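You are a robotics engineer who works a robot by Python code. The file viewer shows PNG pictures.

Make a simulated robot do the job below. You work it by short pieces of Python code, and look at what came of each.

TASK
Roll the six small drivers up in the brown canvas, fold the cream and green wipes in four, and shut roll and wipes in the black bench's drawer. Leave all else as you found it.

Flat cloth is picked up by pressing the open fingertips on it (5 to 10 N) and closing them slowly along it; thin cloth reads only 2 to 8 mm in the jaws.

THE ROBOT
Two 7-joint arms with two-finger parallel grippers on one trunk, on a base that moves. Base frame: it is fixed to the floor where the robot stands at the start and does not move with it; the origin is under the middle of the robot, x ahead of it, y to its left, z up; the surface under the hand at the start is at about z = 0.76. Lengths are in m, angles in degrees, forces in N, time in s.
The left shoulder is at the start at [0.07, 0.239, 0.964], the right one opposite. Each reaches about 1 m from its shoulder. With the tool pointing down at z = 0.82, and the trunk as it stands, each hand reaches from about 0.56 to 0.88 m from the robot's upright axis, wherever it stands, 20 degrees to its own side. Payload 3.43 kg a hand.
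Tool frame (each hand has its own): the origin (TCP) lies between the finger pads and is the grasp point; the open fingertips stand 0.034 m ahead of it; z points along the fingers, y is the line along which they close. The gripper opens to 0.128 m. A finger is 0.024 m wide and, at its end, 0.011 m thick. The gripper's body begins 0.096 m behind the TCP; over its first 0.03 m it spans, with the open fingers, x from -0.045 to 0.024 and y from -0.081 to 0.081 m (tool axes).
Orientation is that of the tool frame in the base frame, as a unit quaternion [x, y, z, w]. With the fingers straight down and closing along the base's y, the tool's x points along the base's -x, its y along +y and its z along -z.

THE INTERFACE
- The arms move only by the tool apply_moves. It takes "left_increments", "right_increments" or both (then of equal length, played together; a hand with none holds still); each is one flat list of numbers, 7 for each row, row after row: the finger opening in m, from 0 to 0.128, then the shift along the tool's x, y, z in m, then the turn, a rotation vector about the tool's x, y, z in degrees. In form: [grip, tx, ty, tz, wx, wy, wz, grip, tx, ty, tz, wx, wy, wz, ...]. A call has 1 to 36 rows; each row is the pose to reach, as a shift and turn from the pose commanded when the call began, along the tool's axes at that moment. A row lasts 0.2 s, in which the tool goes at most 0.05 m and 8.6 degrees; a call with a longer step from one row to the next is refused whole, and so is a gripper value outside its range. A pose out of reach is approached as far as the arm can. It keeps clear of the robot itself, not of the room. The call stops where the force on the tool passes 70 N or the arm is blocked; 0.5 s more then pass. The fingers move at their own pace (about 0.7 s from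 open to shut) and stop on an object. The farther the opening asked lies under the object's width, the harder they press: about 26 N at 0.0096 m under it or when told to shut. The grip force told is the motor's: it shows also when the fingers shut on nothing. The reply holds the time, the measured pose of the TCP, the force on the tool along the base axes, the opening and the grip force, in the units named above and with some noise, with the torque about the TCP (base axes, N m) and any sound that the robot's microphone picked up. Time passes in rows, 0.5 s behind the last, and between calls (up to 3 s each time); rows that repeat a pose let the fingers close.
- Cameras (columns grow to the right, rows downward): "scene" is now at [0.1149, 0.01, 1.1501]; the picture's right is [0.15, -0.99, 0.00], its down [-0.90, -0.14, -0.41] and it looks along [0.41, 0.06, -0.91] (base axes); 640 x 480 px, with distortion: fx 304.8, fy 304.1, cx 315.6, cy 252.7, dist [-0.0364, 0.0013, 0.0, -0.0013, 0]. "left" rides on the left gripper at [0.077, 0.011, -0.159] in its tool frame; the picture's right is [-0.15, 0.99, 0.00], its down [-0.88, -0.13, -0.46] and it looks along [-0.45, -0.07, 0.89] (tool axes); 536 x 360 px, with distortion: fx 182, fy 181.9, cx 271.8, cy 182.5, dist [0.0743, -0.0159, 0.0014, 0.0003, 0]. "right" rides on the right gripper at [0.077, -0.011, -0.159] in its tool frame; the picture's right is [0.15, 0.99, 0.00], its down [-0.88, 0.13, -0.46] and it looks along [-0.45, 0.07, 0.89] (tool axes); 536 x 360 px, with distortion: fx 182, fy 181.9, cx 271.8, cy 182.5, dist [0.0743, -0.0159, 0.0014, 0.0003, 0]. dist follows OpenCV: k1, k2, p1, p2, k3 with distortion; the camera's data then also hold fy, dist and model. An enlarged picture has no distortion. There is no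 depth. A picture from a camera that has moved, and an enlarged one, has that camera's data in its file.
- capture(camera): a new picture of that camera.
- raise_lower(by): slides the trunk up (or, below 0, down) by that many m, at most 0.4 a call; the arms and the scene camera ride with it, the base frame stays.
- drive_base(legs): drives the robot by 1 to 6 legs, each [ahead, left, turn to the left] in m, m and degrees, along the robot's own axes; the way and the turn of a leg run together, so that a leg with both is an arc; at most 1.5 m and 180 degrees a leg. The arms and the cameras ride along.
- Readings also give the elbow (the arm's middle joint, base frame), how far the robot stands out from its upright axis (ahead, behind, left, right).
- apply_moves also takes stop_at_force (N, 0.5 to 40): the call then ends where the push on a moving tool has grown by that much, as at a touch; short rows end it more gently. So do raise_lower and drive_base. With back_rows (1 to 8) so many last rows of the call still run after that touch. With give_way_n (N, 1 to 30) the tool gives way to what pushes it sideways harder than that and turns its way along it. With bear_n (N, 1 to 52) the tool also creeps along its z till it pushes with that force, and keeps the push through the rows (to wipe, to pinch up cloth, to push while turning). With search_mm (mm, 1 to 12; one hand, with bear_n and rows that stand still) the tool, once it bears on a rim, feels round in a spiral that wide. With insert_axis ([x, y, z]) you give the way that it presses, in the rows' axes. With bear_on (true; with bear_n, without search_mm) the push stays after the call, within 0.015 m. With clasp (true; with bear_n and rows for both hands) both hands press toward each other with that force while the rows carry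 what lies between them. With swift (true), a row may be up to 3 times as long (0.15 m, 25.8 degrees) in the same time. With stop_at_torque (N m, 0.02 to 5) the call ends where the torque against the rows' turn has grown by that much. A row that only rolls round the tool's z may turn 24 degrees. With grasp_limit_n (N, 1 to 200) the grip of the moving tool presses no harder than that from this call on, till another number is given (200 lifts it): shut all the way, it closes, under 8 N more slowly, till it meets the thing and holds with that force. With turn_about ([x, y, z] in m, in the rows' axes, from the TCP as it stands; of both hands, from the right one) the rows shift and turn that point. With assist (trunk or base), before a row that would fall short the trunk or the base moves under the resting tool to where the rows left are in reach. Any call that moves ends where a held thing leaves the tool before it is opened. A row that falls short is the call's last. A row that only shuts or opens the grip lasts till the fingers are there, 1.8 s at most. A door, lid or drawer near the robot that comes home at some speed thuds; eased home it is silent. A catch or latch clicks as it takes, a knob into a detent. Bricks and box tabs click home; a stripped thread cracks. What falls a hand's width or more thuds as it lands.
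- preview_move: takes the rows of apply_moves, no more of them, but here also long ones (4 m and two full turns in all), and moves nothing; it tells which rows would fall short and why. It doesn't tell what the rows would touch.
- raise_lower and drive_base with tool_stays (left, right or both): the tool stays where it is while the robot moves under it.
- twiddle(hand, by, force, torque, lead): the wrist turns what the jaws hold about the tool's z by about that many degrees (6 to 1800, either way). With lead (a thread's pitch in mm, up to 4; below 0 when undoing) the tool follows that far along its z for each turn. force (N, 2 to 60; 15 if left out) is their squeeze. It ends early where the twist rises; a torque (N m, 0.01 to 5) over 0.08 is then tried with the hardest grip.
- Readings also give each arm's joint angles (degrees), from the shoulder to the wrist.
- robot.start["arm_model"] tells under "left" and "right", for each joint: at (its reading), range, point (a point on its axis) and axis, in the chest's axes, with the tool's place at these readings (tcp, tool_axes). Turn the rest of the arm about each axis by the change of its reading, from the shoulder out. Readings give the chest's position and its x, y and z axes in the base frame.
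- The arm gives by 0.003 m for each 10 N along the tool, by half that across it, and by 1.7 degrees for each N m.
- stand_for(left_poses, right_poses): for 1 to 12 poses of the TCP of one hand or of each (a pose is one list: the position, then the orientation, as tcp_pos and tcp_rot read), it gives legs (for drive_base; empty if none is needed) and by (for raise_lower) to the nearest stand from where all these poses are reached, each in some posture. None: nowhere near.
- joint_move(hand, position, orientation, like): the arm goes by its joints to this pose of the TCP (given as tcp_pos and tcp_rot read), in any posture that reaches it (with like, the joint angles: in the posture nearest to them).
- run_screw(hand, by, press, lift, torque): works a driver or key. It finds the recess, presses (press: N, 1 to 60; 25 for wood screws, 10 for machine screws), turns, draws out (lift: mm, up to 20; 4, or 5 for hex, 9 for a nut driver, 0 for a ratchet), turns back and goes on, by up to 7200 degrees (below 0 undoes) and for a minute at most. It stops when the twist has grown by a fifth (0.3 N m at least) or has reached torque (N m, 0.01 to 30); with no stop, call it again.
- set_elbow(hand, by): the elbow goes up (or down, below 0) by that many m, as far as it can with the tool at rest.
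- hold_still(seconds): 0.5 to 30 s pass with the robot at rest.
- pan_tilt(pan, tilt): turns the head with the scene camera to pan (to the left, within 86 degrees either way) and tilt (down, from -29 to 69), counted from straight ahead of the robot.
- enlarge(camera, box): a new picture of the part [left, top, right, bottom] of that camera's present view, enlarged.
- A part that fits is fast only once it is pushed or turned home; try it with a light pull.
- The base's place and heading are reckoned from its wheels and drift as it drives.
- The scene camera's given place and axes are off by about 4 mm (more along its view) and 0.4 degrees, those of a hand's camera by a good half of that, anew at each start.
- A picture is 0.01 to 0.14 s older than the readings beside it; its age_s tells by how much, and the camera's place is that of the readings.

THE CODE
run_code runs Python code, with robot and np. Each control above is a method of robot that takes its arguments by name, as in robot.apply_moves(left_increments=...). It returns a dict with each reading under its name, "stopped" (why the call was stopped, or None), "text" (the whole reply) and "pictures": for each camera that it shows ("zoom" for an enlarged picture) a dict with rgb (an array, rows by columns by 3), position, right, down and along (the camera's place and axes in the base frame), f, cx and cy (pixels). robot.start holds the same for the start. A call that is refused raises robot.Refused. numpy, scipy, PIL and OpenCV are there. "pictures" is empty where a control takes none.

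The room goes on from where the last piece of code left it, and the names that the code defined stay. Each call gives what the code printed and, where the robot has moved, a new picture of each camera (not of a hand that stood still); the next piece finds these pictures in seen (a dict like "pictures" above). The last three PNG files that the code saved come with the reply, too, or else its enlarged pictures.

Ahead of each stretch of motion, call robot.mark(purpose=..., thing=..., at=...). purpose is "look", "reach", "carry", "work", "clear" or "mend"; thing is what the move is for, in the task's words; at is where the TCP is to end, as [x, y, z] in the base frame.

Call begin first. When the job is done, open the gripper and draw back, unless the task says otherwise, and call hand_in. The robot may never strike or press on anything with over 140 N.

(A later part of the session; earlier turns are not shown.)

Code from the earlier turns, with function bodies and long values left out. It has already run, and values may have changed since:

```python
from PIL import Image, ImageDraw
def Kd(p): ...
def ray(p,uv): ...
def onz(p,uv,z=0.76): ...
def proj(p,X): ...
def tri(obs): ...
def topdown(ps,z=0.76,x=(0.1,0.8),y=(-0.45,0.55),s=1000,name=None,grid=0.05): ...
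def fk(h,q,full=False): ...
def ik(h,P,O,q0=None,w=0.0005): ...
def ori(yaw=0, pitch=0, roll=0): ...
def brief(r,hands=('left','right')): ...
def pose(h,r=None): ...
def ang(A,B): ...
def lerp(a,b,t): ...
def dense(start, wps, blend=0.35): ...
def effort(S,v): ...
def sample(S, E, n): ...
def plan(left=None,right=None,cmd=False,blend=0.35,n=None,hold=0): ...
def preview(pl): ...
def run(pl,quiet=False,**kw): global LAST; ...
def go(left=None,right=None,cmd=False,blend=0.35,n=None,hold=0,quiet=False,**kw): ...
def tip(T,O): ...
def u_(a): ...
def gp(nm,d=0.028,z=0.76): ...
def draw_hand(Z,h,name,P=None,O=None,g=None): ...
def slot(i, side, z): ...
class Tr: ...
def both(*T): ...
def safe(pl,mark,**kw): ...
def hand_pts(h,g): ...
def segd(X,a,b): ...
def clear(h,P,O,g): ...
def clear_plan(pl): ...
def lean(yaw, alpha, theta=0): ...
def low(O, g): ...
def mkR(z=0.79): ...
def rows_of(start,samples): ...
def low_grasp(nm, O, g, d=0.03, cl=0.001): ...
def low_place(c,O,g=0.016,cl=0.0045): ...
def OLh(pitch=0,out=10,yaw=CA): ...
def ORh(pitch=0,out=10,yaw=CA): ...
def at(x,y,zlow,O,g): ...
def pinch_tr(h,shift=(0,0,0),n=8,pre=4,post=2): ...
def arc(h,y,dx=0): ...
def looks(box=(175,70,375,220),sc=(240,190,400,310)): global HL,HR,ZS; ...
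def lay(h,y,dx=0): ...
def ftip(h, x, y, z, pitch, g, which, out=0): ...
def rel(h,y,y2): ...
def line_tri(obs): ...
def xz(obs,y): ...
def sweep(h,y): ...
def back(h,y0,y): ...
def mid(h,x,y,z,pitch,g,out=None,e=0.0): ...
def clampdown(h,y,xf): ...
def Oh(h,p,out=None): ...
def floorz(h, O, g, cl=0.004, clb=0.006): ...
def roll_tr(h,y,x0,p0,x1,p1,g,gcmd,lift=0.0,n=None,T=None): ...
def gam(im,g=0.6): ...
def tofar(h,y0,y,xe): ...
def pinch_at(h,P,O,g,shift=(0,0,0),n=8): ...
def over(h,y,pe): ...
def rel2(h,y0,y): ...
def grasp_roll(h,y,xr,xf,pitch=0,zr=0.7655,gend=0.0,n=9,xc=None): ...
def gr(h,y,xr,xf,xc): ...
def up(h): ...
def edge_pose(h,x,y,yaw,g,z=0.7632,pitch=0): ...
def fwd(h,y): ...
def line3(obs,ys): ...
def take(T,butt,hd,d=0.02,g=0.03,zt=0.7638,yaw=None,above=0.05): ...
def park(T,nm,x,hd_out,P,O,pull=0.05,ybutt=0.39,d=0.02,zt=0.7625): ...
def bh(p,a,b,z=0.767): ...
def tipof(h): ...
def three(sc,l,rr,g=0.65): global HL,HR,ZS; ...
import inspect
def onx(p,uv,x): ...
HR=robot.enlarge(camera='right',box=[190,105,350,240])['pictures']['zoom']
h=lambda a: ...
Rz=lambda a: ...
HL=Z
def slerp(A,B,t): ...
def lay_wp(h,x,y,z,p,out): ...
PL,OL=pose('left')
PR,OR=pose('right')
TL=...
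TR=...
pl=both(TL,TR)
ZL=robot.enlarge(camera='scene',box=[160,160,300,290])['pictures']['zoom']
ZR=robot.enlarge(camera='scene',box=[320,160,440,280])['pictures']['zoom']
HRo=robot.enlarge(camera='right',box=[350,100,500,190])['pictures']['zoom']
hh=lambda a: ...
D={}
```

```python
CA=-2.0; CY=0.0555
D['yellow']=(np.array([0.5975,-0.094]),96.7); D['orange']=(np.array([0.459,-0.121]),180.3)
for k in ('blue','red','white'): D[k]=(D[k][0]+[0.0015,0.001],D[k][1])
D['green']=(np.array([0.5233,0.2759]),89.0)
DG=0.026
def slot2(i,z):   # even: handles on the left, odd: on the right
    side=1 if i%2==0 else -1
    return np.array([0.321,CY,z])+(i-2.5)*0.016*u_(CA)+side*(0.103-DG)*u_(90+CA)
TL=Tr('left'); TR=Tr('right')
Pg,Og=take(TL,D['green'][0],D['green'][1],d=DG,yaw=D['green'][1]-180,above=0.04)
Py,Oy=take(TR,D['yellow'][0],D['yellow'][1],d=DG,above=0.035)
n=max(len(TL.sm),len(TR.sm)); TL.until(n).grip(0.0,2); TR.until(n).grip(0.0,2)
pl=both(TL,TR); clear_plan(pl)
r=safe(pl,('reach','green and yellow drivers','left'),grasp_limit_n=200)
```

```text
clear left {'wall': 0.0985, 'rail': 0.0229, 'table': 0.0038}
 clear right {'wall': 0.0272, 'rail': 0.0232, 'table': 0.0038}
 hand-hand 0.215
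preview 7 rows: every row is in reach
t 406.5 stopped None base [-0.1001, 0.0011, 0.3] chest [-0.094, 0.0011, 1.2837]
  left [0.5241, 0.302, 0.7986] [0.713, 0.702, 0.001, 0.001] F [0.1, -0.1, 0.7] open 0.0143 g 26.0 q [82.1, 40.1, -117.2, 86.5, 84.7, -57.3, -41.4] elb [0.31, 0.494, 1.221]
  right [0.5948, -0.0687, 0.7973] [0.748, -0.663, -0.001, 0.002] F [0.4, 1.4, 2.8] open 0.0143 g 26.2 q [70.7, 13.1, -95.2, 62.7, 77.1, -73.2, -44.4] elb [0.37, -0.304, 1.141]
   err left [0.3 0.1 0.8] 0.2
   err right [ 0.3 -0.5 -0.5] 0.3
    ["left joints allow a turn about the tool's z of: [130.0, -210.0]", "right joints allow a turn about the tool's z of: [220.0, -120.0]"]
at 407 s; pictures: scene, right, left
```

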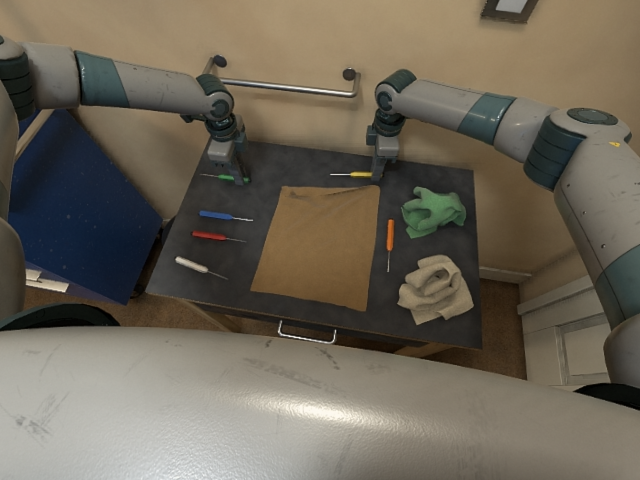

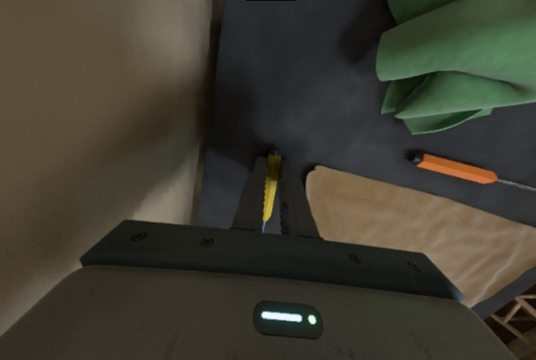

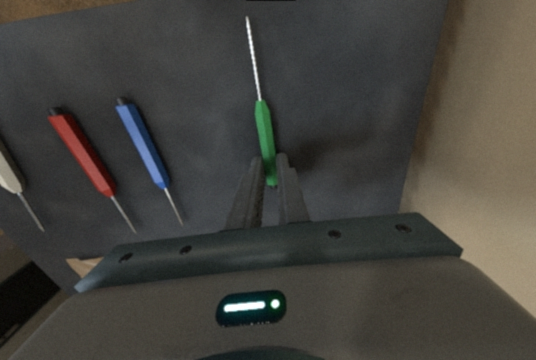

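```python
OLs=ori(-90+CA); ORs=ori(90+CA); ZP=0.7657
def put(T,i,O,above=0.035):
    P=tip(slot2(i,ZP),O); T.to(T._via+[(P+[0,0,above],O,0.0),(P,O,0.0,0.35)]); return P
TR=Tr('right'); TR._via=[(Py+[-0.02,0,0.035],Oy,0.0)]; P5=put(TR,5,ORs)
TL=Tr('left').to([(Pg+[-0.02,-0.01,0.04],Og,0.0),(tip((0.40,0.22,0.82),OLs),OLs,0.0)],n=len(TR.sm))
pl=both(TL,TR); clear_plan(pl)
r=safe(pl,('carry','yellow driver onto the canvas','right'))
if r and not r['stopped']:
    TR=Tr('right',cmd=True).grip(0.023,2)
    Oo=ori(D['orange'][1]); Po=tip(np.r_[D['orange'][0],0.7638]+u_(D['orange'][1])*DG,Oo)
    TR.to([(P5+[0,0,0.045],ORs,0.023),(Po+[0,0,0.05],Oo,0.028),(Po,Oo,0.028,0.45)]).grip(0.0,2)
    pl=both(TR); clear_plan(pl)
    r=safe(pl,('reach','orange driver','right'))
```

```text
clear left {'wall': 0.105, 'rail': 0.0438, 'table': 0.0147}
 clear right {'wall': 0.0386, 'rail': 0.0271, 'table': 0.0057}
 hand-hand 0.132
preview 9 rows: every row is in reach
t 408.9 stopped None base [-0.1001, 0.0011, 0.3] chest [-0.095, 0.001, 1.2837]
  left [0.4, 0.2197, 0.8548] [0.718, 0.696, -0.002, -0.001] F [0.6, 0.2, 0.2] open 0.0143 g 25.9 q [86.9, 41.9, -118.5, 115.8, 73.3, -63.8, -13.5] elb [0.305, 0.505, 1.25]
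  right [0.3575, -0.0215, 0.7996] [-0.693, 0.721, -0.001, 0.0] F [0.4, 1.3, 2.9] open 0.0143 g 25.7 q [65.6, 19.7, -100.5, 108.8, 61.5, -80.8, 5.9] elb [0.345, -0.353, 1.108]
   err left [ 0.  -0.3  0.8] 0.3
   err right [-0.8  1.3 -0.1] 0.3
    ["left joints allow a turn about the tool's z of: [160.0, -190.0]", "right joints allow a turn about the tool's z of: [200.0, -190.0]"]
 clear right {'wall': 0.1441, 'rail': 0.1231, 'table': 0.0038}
preview 20 rows: every row is in reach
t 413.9 stopped None base [-0.1001, 0.0011, 0.3] chest [-0.0948, 0.0005, 1.2834]
  right [0.4322, -0.1208, 0.7976] [1.0, 0.001, 0.0, 0.001] F [1.3, -0.2, 3.2] open 0.0143 g 26.5 q [76.3, 28.5, -111.1, 102.7, 70.4, -66.5, -99.4] elb [0.348, -0.416, 1.18]
   err right [-0.8  0.3 -0.2] 0.2
    ["right joints allow a turn about the tool's z of: [310.0, -80.0]"]
at 414 s; pictures: scene, right, left
```

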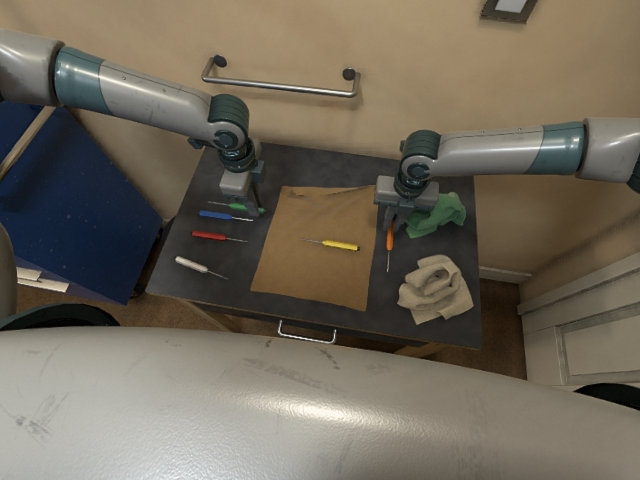

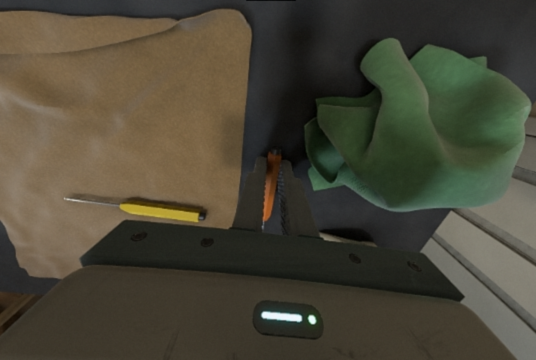

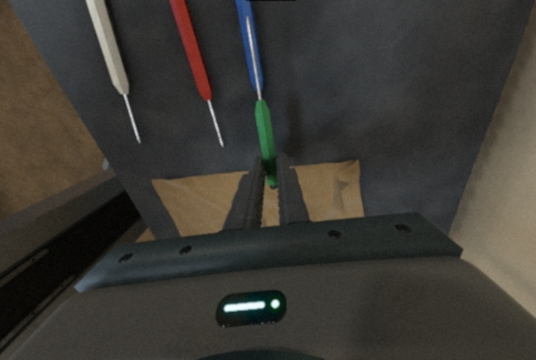

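```python
TR=Tr('right'); TR._via=[(Po+[0,0.005,0.045],Oo,0.0)]; P3=put(TR,3,ORs,0.04)
pl=both(TR); clear_plan(pl)
r=safe(pl,('carry','orange driver onto the canvas','right'))
if r and not r['stopped']:
    TR=Tr('right',cmd=True).grip(0.022,2).to([(P3+[0,0,0.05],ORs,0.022),(tip((0.32,-0.19,0.87),ORh(0,8,CA)),ORh(0,8,CA),0.05)])
    TL=Tr('left').wait(4); TL._via=[]; P1=put(TL,1,OLs,0.04)
    pl=both(TL,TR); clear_plan(pl)
    r=safe(pl,('carry','green driver onto the canvas','left'))
three((260,200,400,300),None,None)
```

```text
clear right {'wall': 0.1444, 'rail': 0.1214, 'table': 0.0057}
preview 16 rows: every row is in reach
t 417.6 stopped None base [-0.1001, 0.0011, 0.3] chest [-0.0951, 0.001, 1.2836]
  right [0.3259, -0.0211, 0.7999] [-0.695, 0.719, -0.001, 0.002] F [0.3, 1.5, 2.8] open 0.0143 g 26.3 q [63.7, 20.0, -100.5, 113.5, 58.9, -83.0, 9.8] elb [0.338, -0.355, 1.095]
   err right [-0.4  0.6  0.2] 0.3
    ["right joints allow a turn about the tool's z of: [190.0, -200.0]"]
 clear left {'wall': 0.2228, 'rail': 0.1469, 'table': 0.0057}
 clear right {'wall': 0.2963, 'rail': 0.2217, 'table': 0.0057}
 hand-hand 0.09
preview 14 rows: every row is in reach
t 422.4 stopped None base [-0.1001, 0.0011, 0.3] chest [-0.0956, -0.0016, 1.2839]
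  left [0.2931, -0.0198, 0.7987] [0.721, 0.693, 0.001, -0.001] F [0.0, -0.9, 1.5] open 0.0143 g 26.1 q [74.2, 10.0, -115.2, 113.4, 63.2, -72.3, 19.0] elb [0.376, 0.285, 1.154]
  right [0.3196, -0.1951, 0.9039] [-0.693, 0.718, 0.05, 0.051] F [-0.2, 0.9, 2.0] open 0.0505 g 0.1 q [71.1, 51.7, -94.9, 133.2, 68.3, -75.8, -4.8] elb [0.245, -0.555, 1.188]
   err left [-1.2  0.8 -1. ] 0.3
   err right [-0.2 -0.4  0.2] 0.2
    ["left joints allow a turn about the tool's z of: [210.0, -190.0]", "right joints allow a turn about the tool's z of: [180.0, -170.0]"]
at 422 s; pictures: scene, right, left, a.png
```

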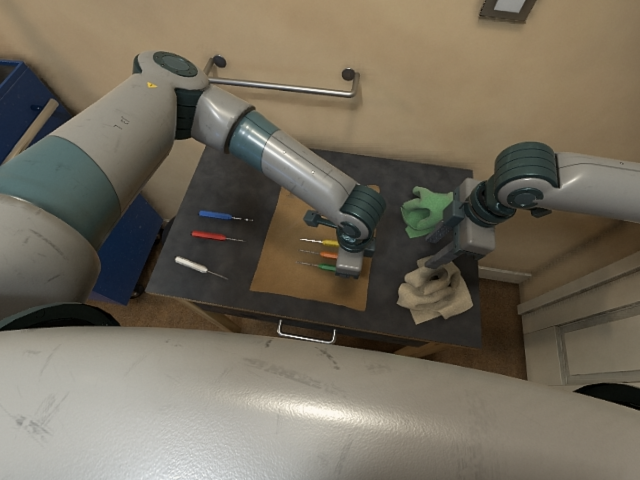

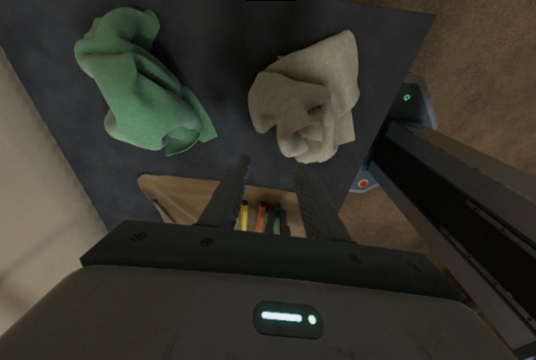

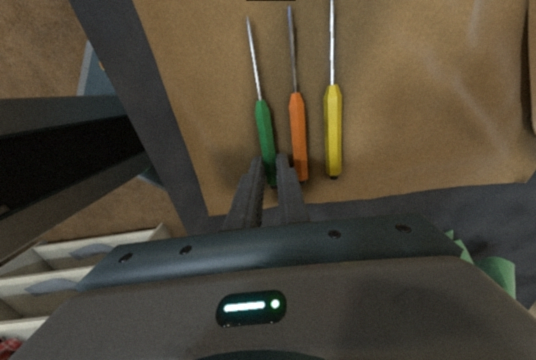

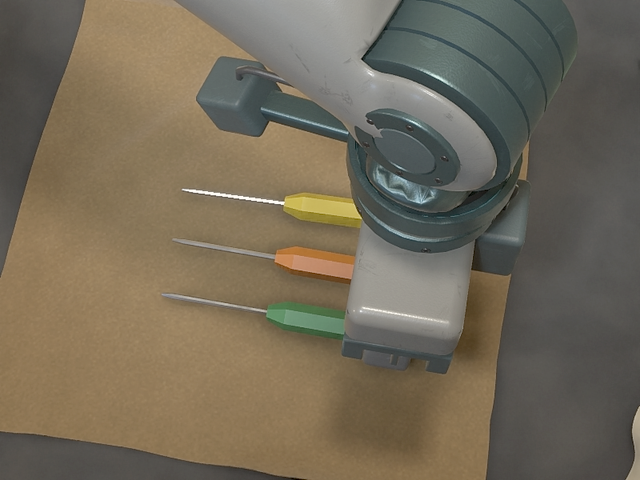

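```python
def fetch(nm,i,Pprev):
    TL=Tr('left',cmd=True).grip(0.022,2)
    O=ori(D[nm][1]); P=tip(np.r_[D[nm][0],0.7638]+u_(D[nm][1])*DG,O)
    TL.to([(Pprev+[0,0,0.045],OLs,0.022),(P+[0,0,0.045],O,0.03),(P,O,0.03,0.45)]).grip(0.0,2)
    r=safe(both(TL),('reach',nm+' driver','left'),quiet=True); print(nm,r['stopped'],r['left_opening'] if 'left_opening' in r else brief(r,['left']))
    return r,P,O
def bring(nm,i,P,O):
    TL=Tr('left',cmd=True); TL._via=[(P+[0,0,0.04],O,0.0)]; Pn=put(TL,i,OLs,0.04)
    r=safe(both(TL),('carry',nm+' driver onto the canvas','left'),stop_at_force=None) if 0 else safe(both(TL),('carry',nm+' driver onto the canvas','left'))
    return r,Pn
r,P,O=fetch('blue',4,P1)
print([k for k in r if k.startswith('left')])
```

```text
preview 17 rows: every row is in reach
blue None 0.0143
['left_tcp_pos', 'left_tcp_rot', 'left_force', 'left_mean force', 'left_torque', 'left_opening', 'left_grasp_force', 'left_joint angles', 'left_elbow', "left joints allow a turn about the tool's z of"]
at 427 s; pictures: scene, left
```

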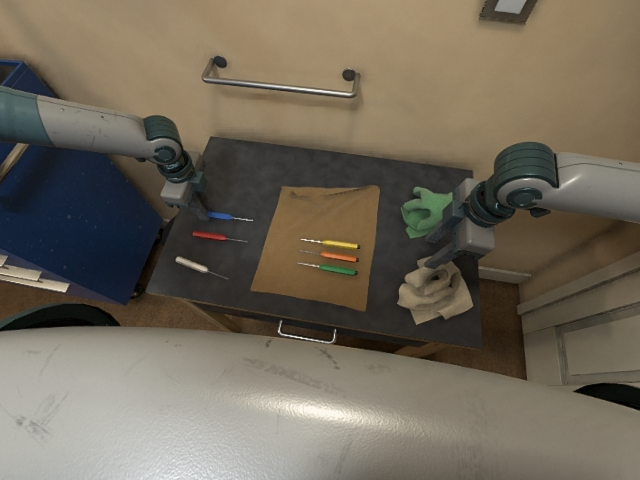

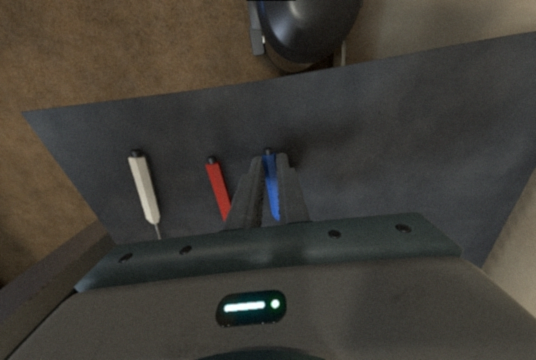

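```python
ZS=robot.enlarge(camera='scene',box=[270,220,380,295])['pictures']['zoom']
topdown(ZS,0.770,(0.25,0.39),(-0.07,0.18),4000,'a.png',grid=0.02)
print([slot2(i,0).round(4) for i in range(6)])
```

```text
[array([0.2837, 0.1338, 0.    ]), array([ 0.2943, -0.0206,  0.    ]), array([0.3157, 0.1327, 0.    ]), array([ 0.3263, -0.0217,  0.    ]), array([0.3477, 0.1316, 0.    ]), array([ 0.3583, -0.0228,  0.    ])]
at 427 s; pictures: a.png
```

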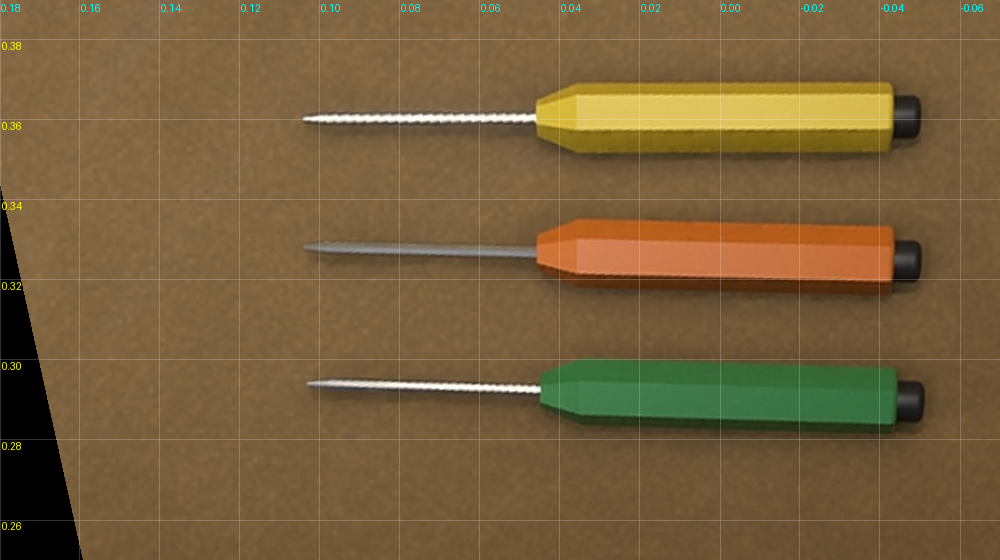

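```python
r,Pn=bring('blue',4,P,O)
ok=r and not r['stopped'] and abs(r['left_force'][2])<6
if ok:
    r,P,O=fetch('red',2,Pn); ok=not r['stopped'] and 0.012<r['left_opening']<0.018
if ok:
    r,Pn=bring('red',2,P,O); ok=r and not r['stopped'] and abs(r['left_force'][2])<6
if ok:
    r,P,O=fetch('white',0,Pn); ok=not r['stopped'] and 0.012<r['left_opening']<0.018
if ok:
    r,Pn=bring('white',0,P,O)
three((260,200,400,300),None,None)
```

```text
preview 10 rows: every row is in reach
t 430.0 stopped None base [-0.1001, 0.0011, 0.3] chest [-0.0955, -0.0007, 1.283]
  left [0.3472, 0.1312, 0.7991] [0.722, 0.691, 0.002, -0.001] F [0.3, -0.4, 0.1] open 0.0143 g 25.2 q [79.1, 30.0, -119.6, 117.3, 63.0, -64.8, 3.5] elb [0.344, 0.43, 1.195]
   err left [-0.5 -0.4 -0.6] 0.6
    ["left joints allow a turn about the tool's z of: [190.0, -210.0]"]
preview 13 rows: every row is in reach
red None 0.0143
preview 10 rows: every row is in reach
t 436.3 stopped None base [-0.1001, 0.0011, 0.3] chest [-0.0956, -0.0007, 1.2844]
  left [0.3154, 0.133, 0.7992] [0.722, 0.692, 0.0, -0.001] F [0.3, -0.3, -0.4] open 0.0143 g 25.9 q [75.2, 31.9, -116.9, 121.9, 59.0, -69.1, 6.5] elb [0.332, 0.442, 1.173]
   err left [-0.3  0.3 -0.5] 0.4
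    ["left joints allow a turn about the tool's z of: [190.0, -200.0]"]
preview 14 rows: every row is in reach
white None 0.0143
preview 10 rows: every row is in reach
t 443.5 stopped None base [-0.1001, 0.0011, 0.3] chest [-0.0957, -0.0006, 1.2833]
  left [0.2835, 0.1338, 0.7988] [0.722, 0.692, 0.002, -0.001] F [0.1, -0.1, 0.0] open 0.0143 g 26.1 q [68.8, 34.0, -111.6, 126.6, 54.6, -75.8, 8.1] elb [0.311, 0.455, 1.138]
   err left [-0.2 -0.  -0.9] 0.5
    ["left joints allow a turn about the tool's z of: [200.0, -200.0]"]
at 443 s; pictures: scene, left, a.png
```

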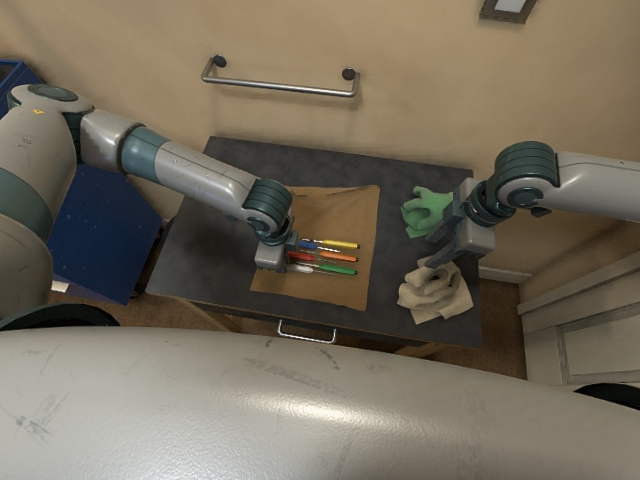

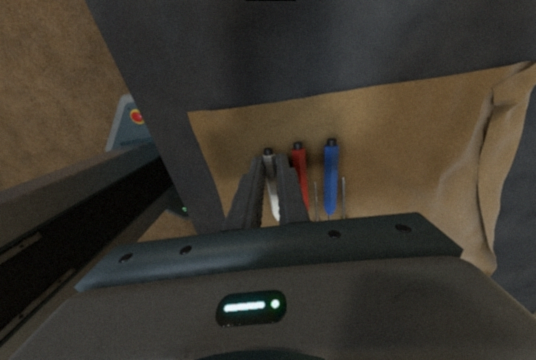

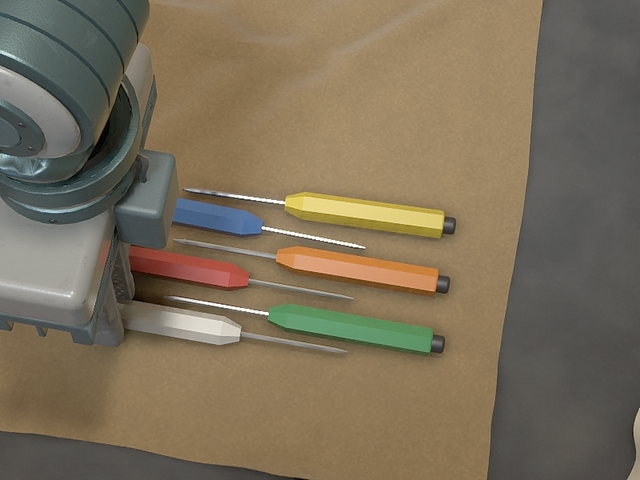

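```python
def side_pt(x,dy,z): return np.array([x,CY,z])+dy*u_(90+CA)
OLg=OLh(0,7,CA); ORg=ORh(0,7,CA)
PLg=tip(side_pt(0.316,0.061,0.7665),OLg); PRg=tip(side_pt(0.326,-0.061,0.7665),ORg)
TL=Tr('left',cmd=True).grip(0.022,2).to([(Pn+[0,0,0.03],OLs,0.024),(PLg+[0,0,0.03],OLg,0.094)]).to([(PLg,OLg,0.094,0.5)])
TR=Tr('right').to([(PRg+[0,-0.03,0.07],ORg,0.094),(PRg+[0,0,0.03],ORg,0.094)],n=len(TL.sm)-2).to([(PRg,ORg,0.094,0.5)],n=2)
pl=both(TL,TR); clear_plan(pl)
r=safe(pl,('reach','six drivers, to gather them','left'))
looks((190,90,350,220),(250,200,400,310))
Image.fromarray(np.vstack([gam(HL['rgb'],0.6),gam(HR['rgb'],0.6)])).save('b.png')
```

```text
clear left {'wall': 0.301, 'rail': 0.2295, 'table': 0.005}
 clear right {'wall': 0.2963, 'rail': 0.2241, 'table': 0.005}
 hand-hand 0.068
preview 7 rows: every row is in reach
Traceback (most recent call last):
  File "code147", line 8, in <module>
    r=safe(pl,('reach','six drivers, to gather them','left'))
  File "code15", line 20, in safe
    return run(pl,**kw)
  File "code7", line 72, in run
    r=robot.apply_moves(**a,**kw); LAST={**LAST,**r}
Refused: row 2 steps farther than a row can; nothing moved
at 443 s; pictures: scene
```

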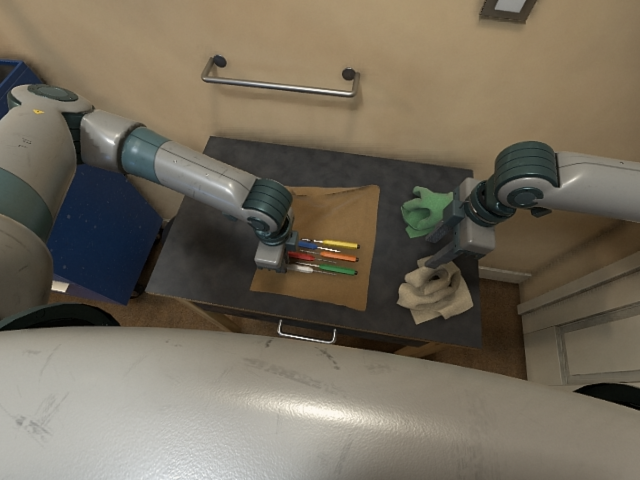

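```python
TL=Tr('left',cmd=True).grip(0.022,2).to([(Pn+[0,0,0.03],OLs,0.024),(PLg+[0,0,0.03],OLg,0.094)],n=5).to([(PLg,OLg,0.094,0.5)],n=3)
TR=Tr('right').to([(PRg+[0,-0.03,0.07],ORg,0.094),(PRg+[0,0,0.03],ORg,0.094)],n=7).to([(PRg,ORg,0.094,0.5)],n=3)
pl=both(TL,TR); clear_plan(pl)
r=safe(pl,('reach','six drivers, to gather them','left'))
looks((190,90,350,220),(250,200,400,310))
Image.fromarray(np.vstack([gam(HL['rgb'],0.6),gam(HR['rgb'],0.6)])).save('b.png')
```

```text
clear left {'wall': 0.301, 'rail': 0.2295, 'table': 0.005}
 clear right {'wall': 0.2963, 'rail': 0.2239, 'table': 0.005}
 hand-hand 0.068
preview 10 rows: every row is in reach
t 446.6 stopped None base [-0.1001, 0.0011, 0.3] chest [-0.0954, 0.0005, 1.2834]
  left [0.3179, 0.1207, 0.7995] [0.721, 0.691, -0.043, 0.04] F [0.4, -0.3, 0.0] open 0.0942 g 0.0 q [69.4, 36.1, -109.1, 122.0, 57.8, -67.4, 0.9] elb [0.306, 0.468, 1.145]
  right [0.3237, -0.0101, 0.8004] [-0.693, 0.718, 0.043, 0.043] F [0.4, 1.3, 2.3] open 0.0923 g 0.0 q [62.2, 22.6, -99.1, 115.1, 57.0, -77.1, 8.6] elb [0.329, -0.373, 1.089]
   err left [-0.4  0.1 -0.7] 0.5
   err right [-0.  -0.5  0.2] 0.1
    ["left joints allow a turn about the tool's z of: [200.0, -210.0]", "right joints allow a turn about the tool's z of: [200.0, -210.0]"]
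at 447 s; pictures: scene, right, left, b.png
```

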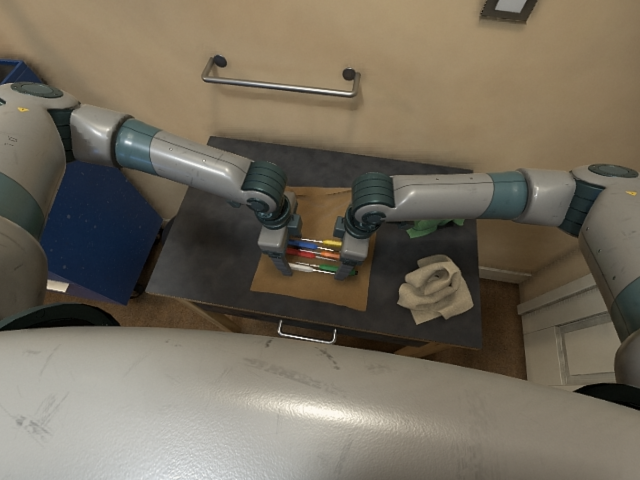

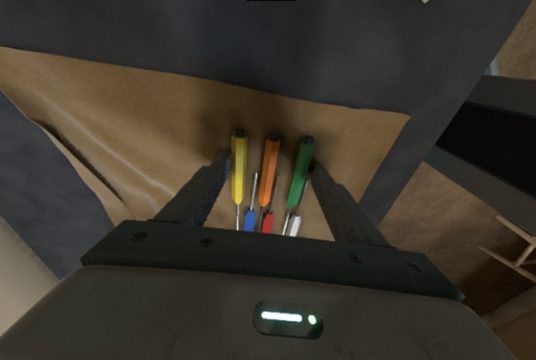

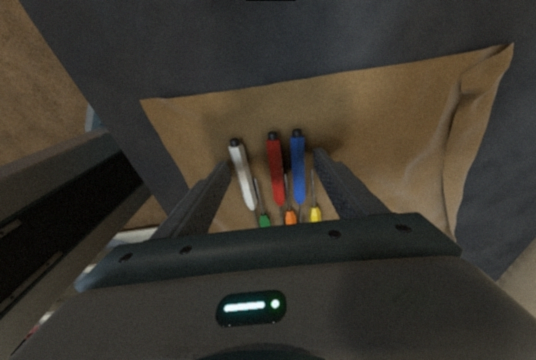

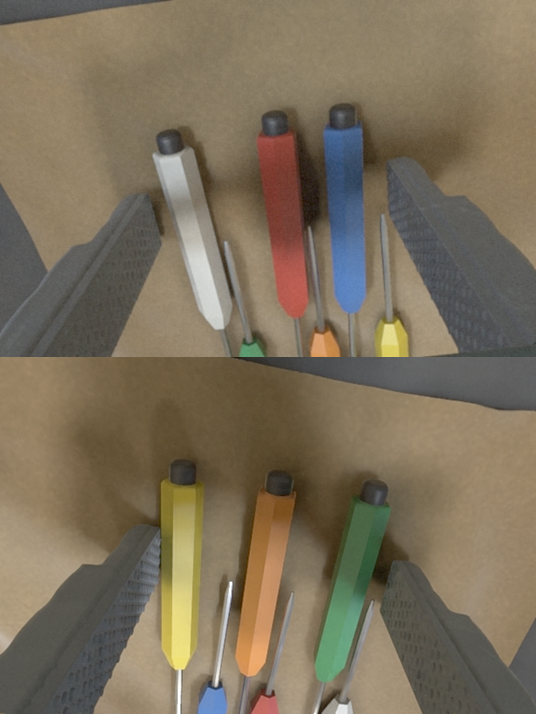

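```python
dx=np.array([0.005,0,0])
TL=Tr('left',cmd=True).to([(PLg+dx,OLg,0.0555)],n=6).wait(1)
TR=Tr('right',cmd=True).to([(PRg+dx,ORg,0.0555)],n=6).wait(1)
r=safe(both(TL,TR),('work','six drivers gathered in a row','left'))
looks((190,90,350,220),(270,215,380,295))
Image.fromarray(np.vstack([gam(HL['rgb'],0.6),gam(HR['rgb'],0.6)])).save('b.png'); Image.fromarray(gam(ZS['rgb'],0.6)).save('a.png')
```

```text
preview 7 rows: every row is in reach
t 448.6 stopped None base [-0.1001, 0.0011, 0.3] chest [-0.0953, 0.0005, 1.2834]
  left [0.3228, 0.1217, 0.7993] [0.72, 0.691, -0.042, 0.041] F [-0.2, 0.7, 0.0] open 0.0556 g 1.5 q [69.5, 36.1, -109.0, 121.4, 58.2, -67.1, 0.3] elb [0.306, 0.468, 1.146]
  right [0.3283, -0.0102, 0.8005] [-0.694, 0.717, 0.042, 0.043] F [-0.7, 0.7, 2.2] open 0.0559 g 1.8 q [62.4, 22.5, -99.0, 114.5, 57.2, -77.0, 8.0] elb [0.33, -0.373, 1.09]
   err left [-0.5  1.1 -0.9] 0.4
   err right [-0.4 -0.6  0.3] 0.2
    ["left joints allow a turn about the tool's z of: [190.0, -210.0]", "right joints allow a turn about the tool's z of: [200.0, -210.0]"]
at 449 s; pictures: scene, right, left, b.png, a.png
```

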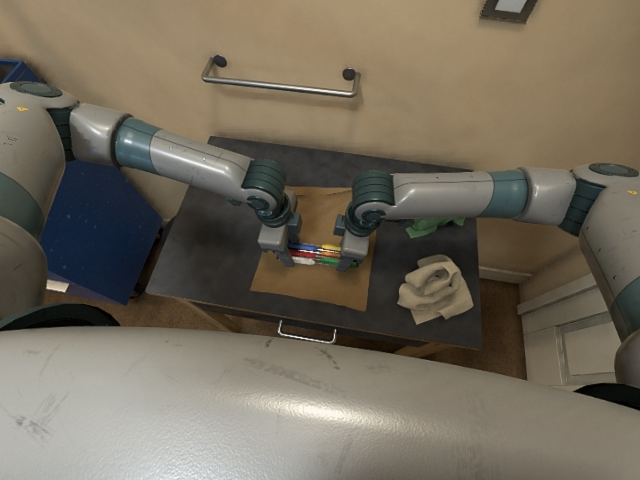

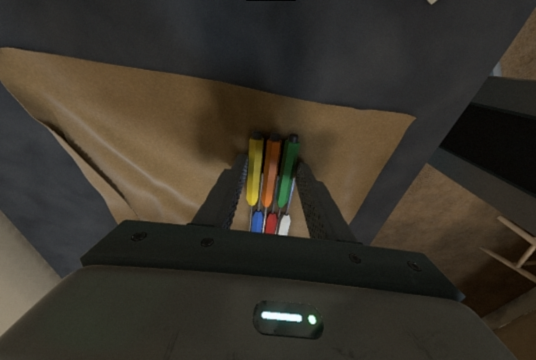

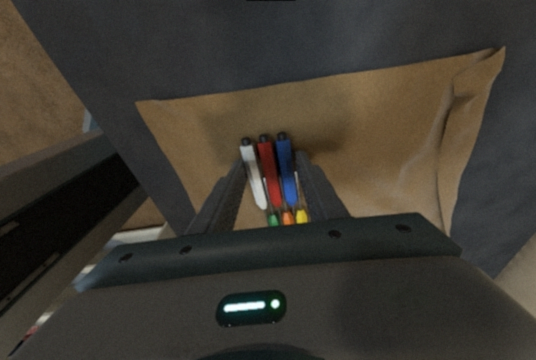

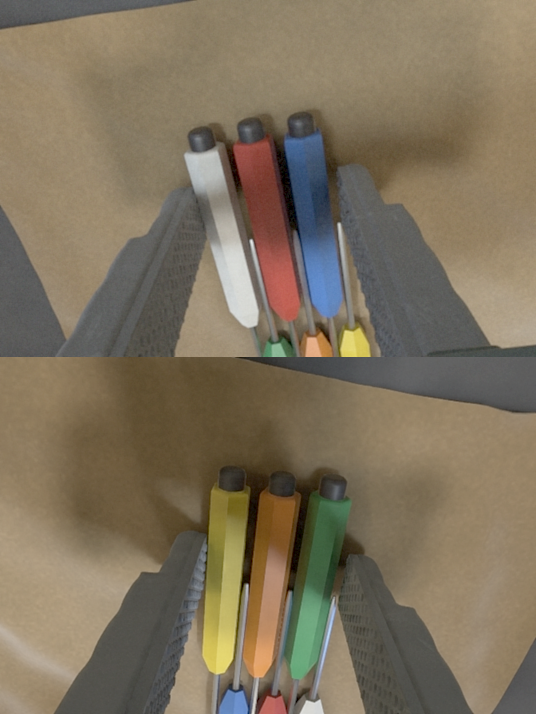

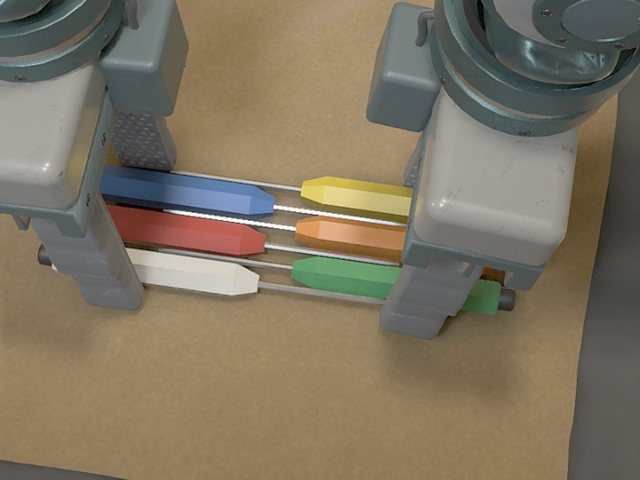

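```python
ZS=robot.enlarge(camera='scene',box=[235,225,385,335])['pictures']['zoom']
topdown(ZS,0.762,(0.17,0.38),(-0.11,0.23),3000,'a.png',grid=0.02)
HLf=robot.capture(camera='left')['pictures']['left']; HRf=robot.capture(camera='right')['pictures']['right']
print(onz(HLf,[(136,102)],0.762),onz(HRf,[(415,117)],0.762))
```

```text
[[0.2139 0.2034 0.762 ]] [[ 0.1999 -0.0721  0.762 ]]
at 449 s; pictures: a.png
```

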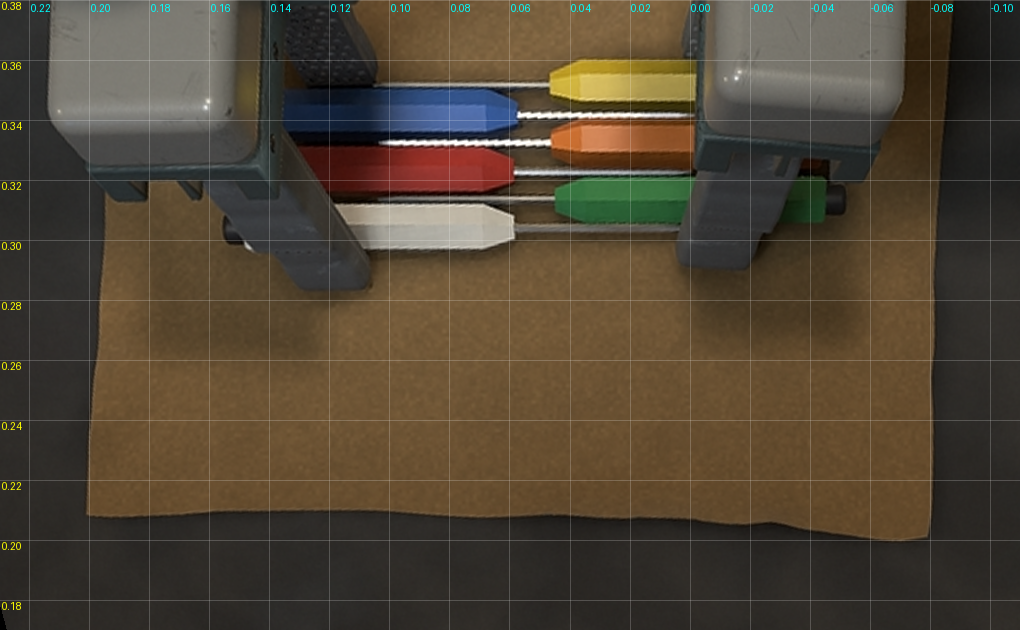

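```python
OLn=OLh(0,2,CA); ORn=ORh(0,2,CA)
eL=np.array([0.2115+0.007,0.160,0.7640]); eR=np.array([0.2045+0.007,-0.040,0.7640])
TL=Tr('left',cmd=True).to([(PLg+dx,OLg,0.066)],n=1).to([(PLg+dx+[0,0.003,0.03],OLg,0.066),(tip(eL+[0,0,0.025],OLn),OLn,0.03),(tip(eL,OLn),OLn,0.03,0.4)])
TR=Tr('right',cmd=True).to([(PRg+dx,ORg,0.066)],n=1).to([(PRg+dx+[0,-0.003,0.03],ORg,0.066),(tip(eR+[0,0,0.025],ORn),ORn,0.03),(tip(eR,ORn),ORn,0.03,0.4)])
pl=both(TL,TR); clear_plan(pl)
r=safe(pl,('reach','near edge of the canvas','left'))
looks((210,120,330,200),(240,215,390,330))
Image.fromarray(np.vstack([gam(HL['rgb'],0.6),gam(HR['rgb'],0.6)])).save('b.png'); Image.fromarray(gam(ZS['rgb'],0.6)).save('a.png')
```

```text
clear left {'wall': 0.2993, 'rail': 0.2256, 'table': 0.0036}
 clear right {'wall': 0.2943, 'rail': 0.2201, 'table': 0.0036}
 hand-hand 0.068
preview 7 rows: every row is in reach
t 450.8 stopped None base [-0.1001, 0.0011, 0.3] chest [-0.0961, 0.0006, 1.2836]
  left [0.2181, 0.1628, 0.7973] [0.721, 0.693, -0.011, 0.011] F [-0.1, -0.1, 0.5] open 0.0305 g 0.1 q [64.8, 39.5, -114.6, 136.1, 45.7, -77.1, 13.2] elb [0.279, 0.49, 1.123]
  right [0.2113, -0.0423, 0.798] [-0.695, 0.719, 0.011, 0.013] F [-0.2, 1.6, 2.5] open 0.0308 g 0.1 q [57.8, 22.2, -105.7, 129.9, 48.5, -88.0, 24.3] elb [0.312, -0.371, 1.059]
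   err left [-0.4  1.6 -0.7] 0.3
   err right [-0.2 -1.1  0. ] 0.1
    ["left joints allow a turn about the tool's z of: [210.0, -200.0]", "right joints allow a turn about the tool's z of: [180.0, -230.0]"]
at 451 s; pictures: scene, right, left, b.png, a.png
```

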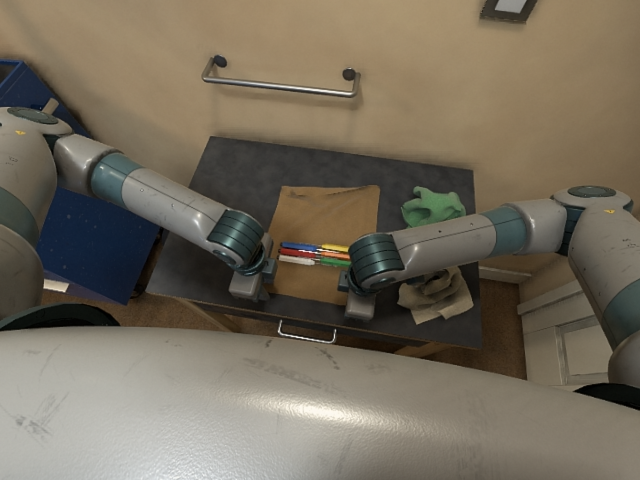

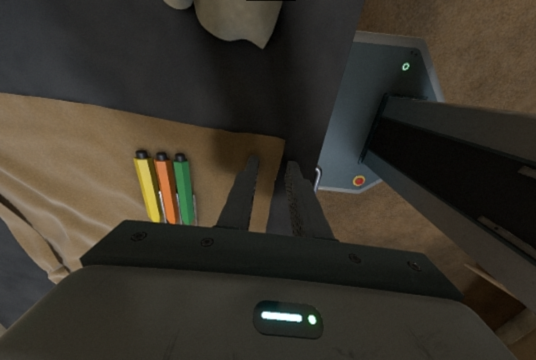

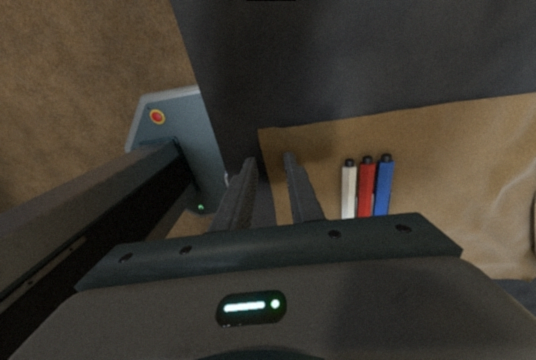

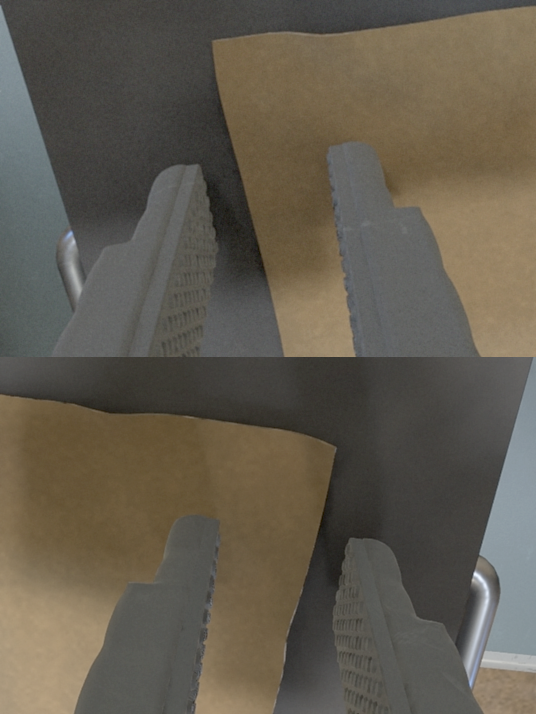

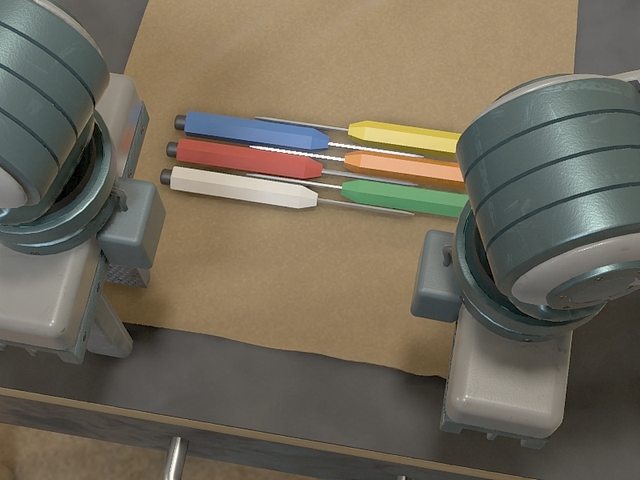

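```python
sh=0.013*u_(CA)
pl=both(pinch_tr('left',sh,n=6,pre=3,post=2),pinch_tr('right',sh,n=6,pre=3,post=2))
r=safe(pl,('reach','near edge of the canvas','left'),bear_n=6,grasp_limit_n=16)
print(tipof('left'),tipof('right'))
looks((210,120,330,200),(240,215,390,330))
Image.fromarray(np.vstack([gam(HL['rgb'],0.6),gam(HR['rgb'],0.6)])).save('b.png'); Image.fromarray(gam(ZS['rgb'],0.6)).save('a.png')
```

```text
preview 11 rows: every row is in reach
t 453.6 stopped None base [-0.1001, 0.0011, 0.3] chest [-0.0973, 0.0004, 1.2836]
  left [0.2294, 0.1618, 0.7956] [0.722, 0.691, -0.013, 0.009] F [-3.8, -0.7, 7.0] open 0.0022 g 15.9 q [65.5, 39.4, -114.1, 134.1, 47.6, -75.8, 11.2] elb [0.282, 0.489, 1.127]
  right [0.2242, -0.0424, 0.7957] [-0.695, 0.719, 0.01, 0.013] F [-0.9, 2.4, 4.6] open 0.0016 g 16.0 q [58.4, 22.6, -105.1, 128.1, 49.4, -86.7, 22.2] elb [0.313, -0.374, 1.063]
   err left [-1.7 -0.5 -1.7] 0.4
   err right [-0.1  0.4 -2.3] 0.1
    ["left joints allow a turn about the tool's z of: [210.0, -200.0]", "right joints allow a turn about the tool's z of: [180.0, -230.0]"]
[0.2292 0.1607 0.7616] [ 0.2244 -0.0413  0.7617]
at 454 s; pictures: scene, right, left, b.png, a.png
```

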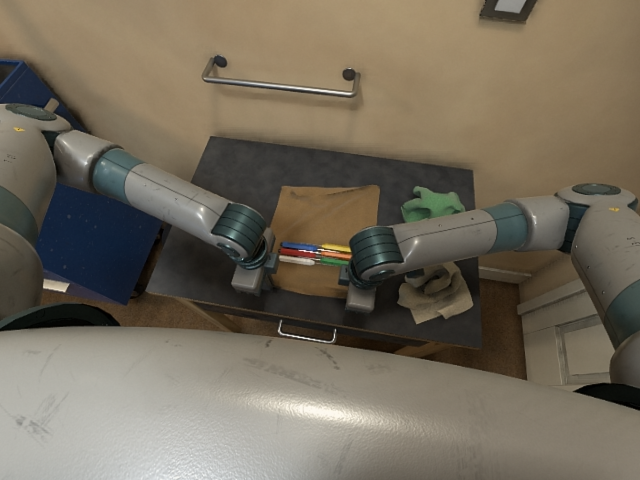

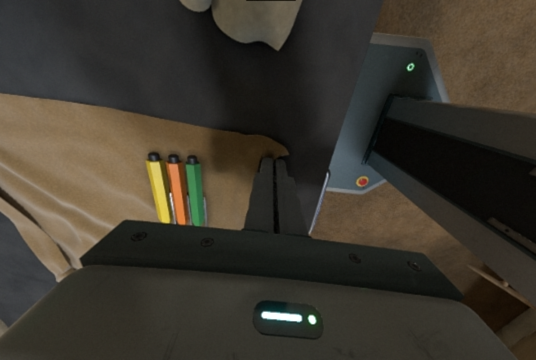

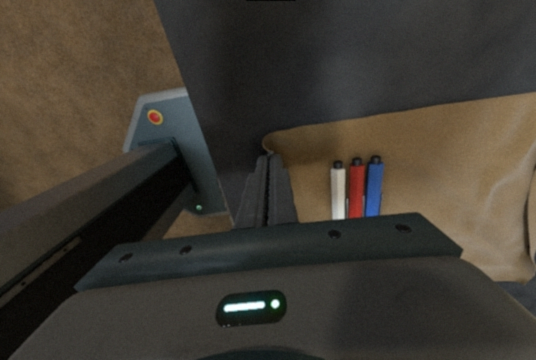

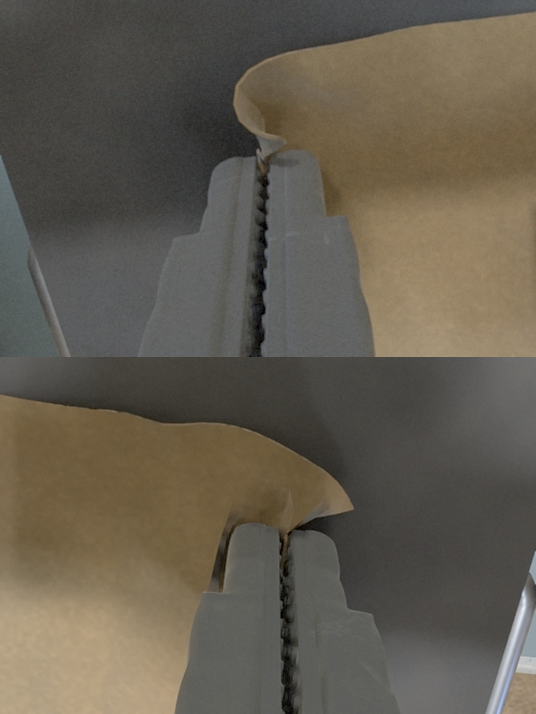

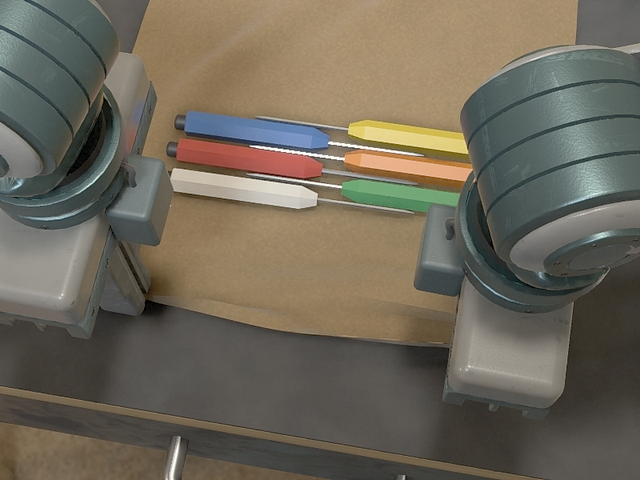

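```python
def hw(h,x,y,z,p,g,out=2): O=(OLh if h=='left' else ORh)(p,out,CA); return (tip((x,y,z),O),O,g)
wl=[hw('left',*a,0.0) for a in [(0.233,0.1605,0.785,-2),(0.256,0.160,0.812,-10),(0.295,0.1585,0.823,-20),(0.328,0.157,0.808,-30),(0.346,0.1565,0.788,-35)]]
wr=[hw('right',*a,0.0) for a in [(0.228,-0.0415,0.787,-2),(0.255,-0.0425,0.818,-10),(0.298,-0.044,0.830,-20),(0.337,-0.0455,0.812,-30),(0.357,-0.046,0.788,-35)]]
TL=Tr('left').to(wl,n=14); TR=Tr('right').to(wr,n=14)
pl=both(TL,TR); clear_plan(pl)
r=safe(pl,('work','canvas edge rolled over the drivers','left'))
looks((190,110,330,210),(250,200,400,310))
Image.fromarray(np.vstack([gam(HL['rgb'],0.6),gam(HR['rgb'],0.6)])).save('b.png'); Image.fromarray(gam(ZS['rgb'],0.6)).save('a.png')
```

```text
clear left {'wall': 0.131, 'rail': 0.0553, 'table': 0.0099}
 clear right {'wall': 0.1207, 'rail': 0.0663, 'table': 0.0103}
 hand-hand 0.1
preview 14 rows: every row is in reach
t 457.0 stopped None base [-0.1001, 0.0011, 0.3] chest [-0.0947, 0.0004, 1.2833]
  left [0.3668, 0.1572, 0.8143] [0.682, 0.668, -0.218, -0.203] F [1.5, -1.6, -0.4] open 0.0022 g 15.8 q [72.0, 29.1, -105.1, 88.1, 105.0, -83.1, -35.4] elb [0.337, 0.421, 1.155]
  right [0.3766, -0.0476, 0.8149] [-0.659, 0.689, 0.229, -0.195] F [0.9, 2.6, 2.9] open 0.0016 g 15.7 q [63.7, 18.6, -90.9, 80.8, 99.1, -90.0, -26.1] elb [0.343, -0.344, 1.098]
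   err left [ 1.3  0.2 -1.5] 0.4
   err right [ 0.2  0.3 -0.9] 0.3
    ["left joints allow a turn about the tool's z of: [130.0, -220.0]", "right joints allow a turn about the tool's z of: [200.0, -140.0]"]
at 457 s; pictures: scene, right, left, b.png, a.png
```

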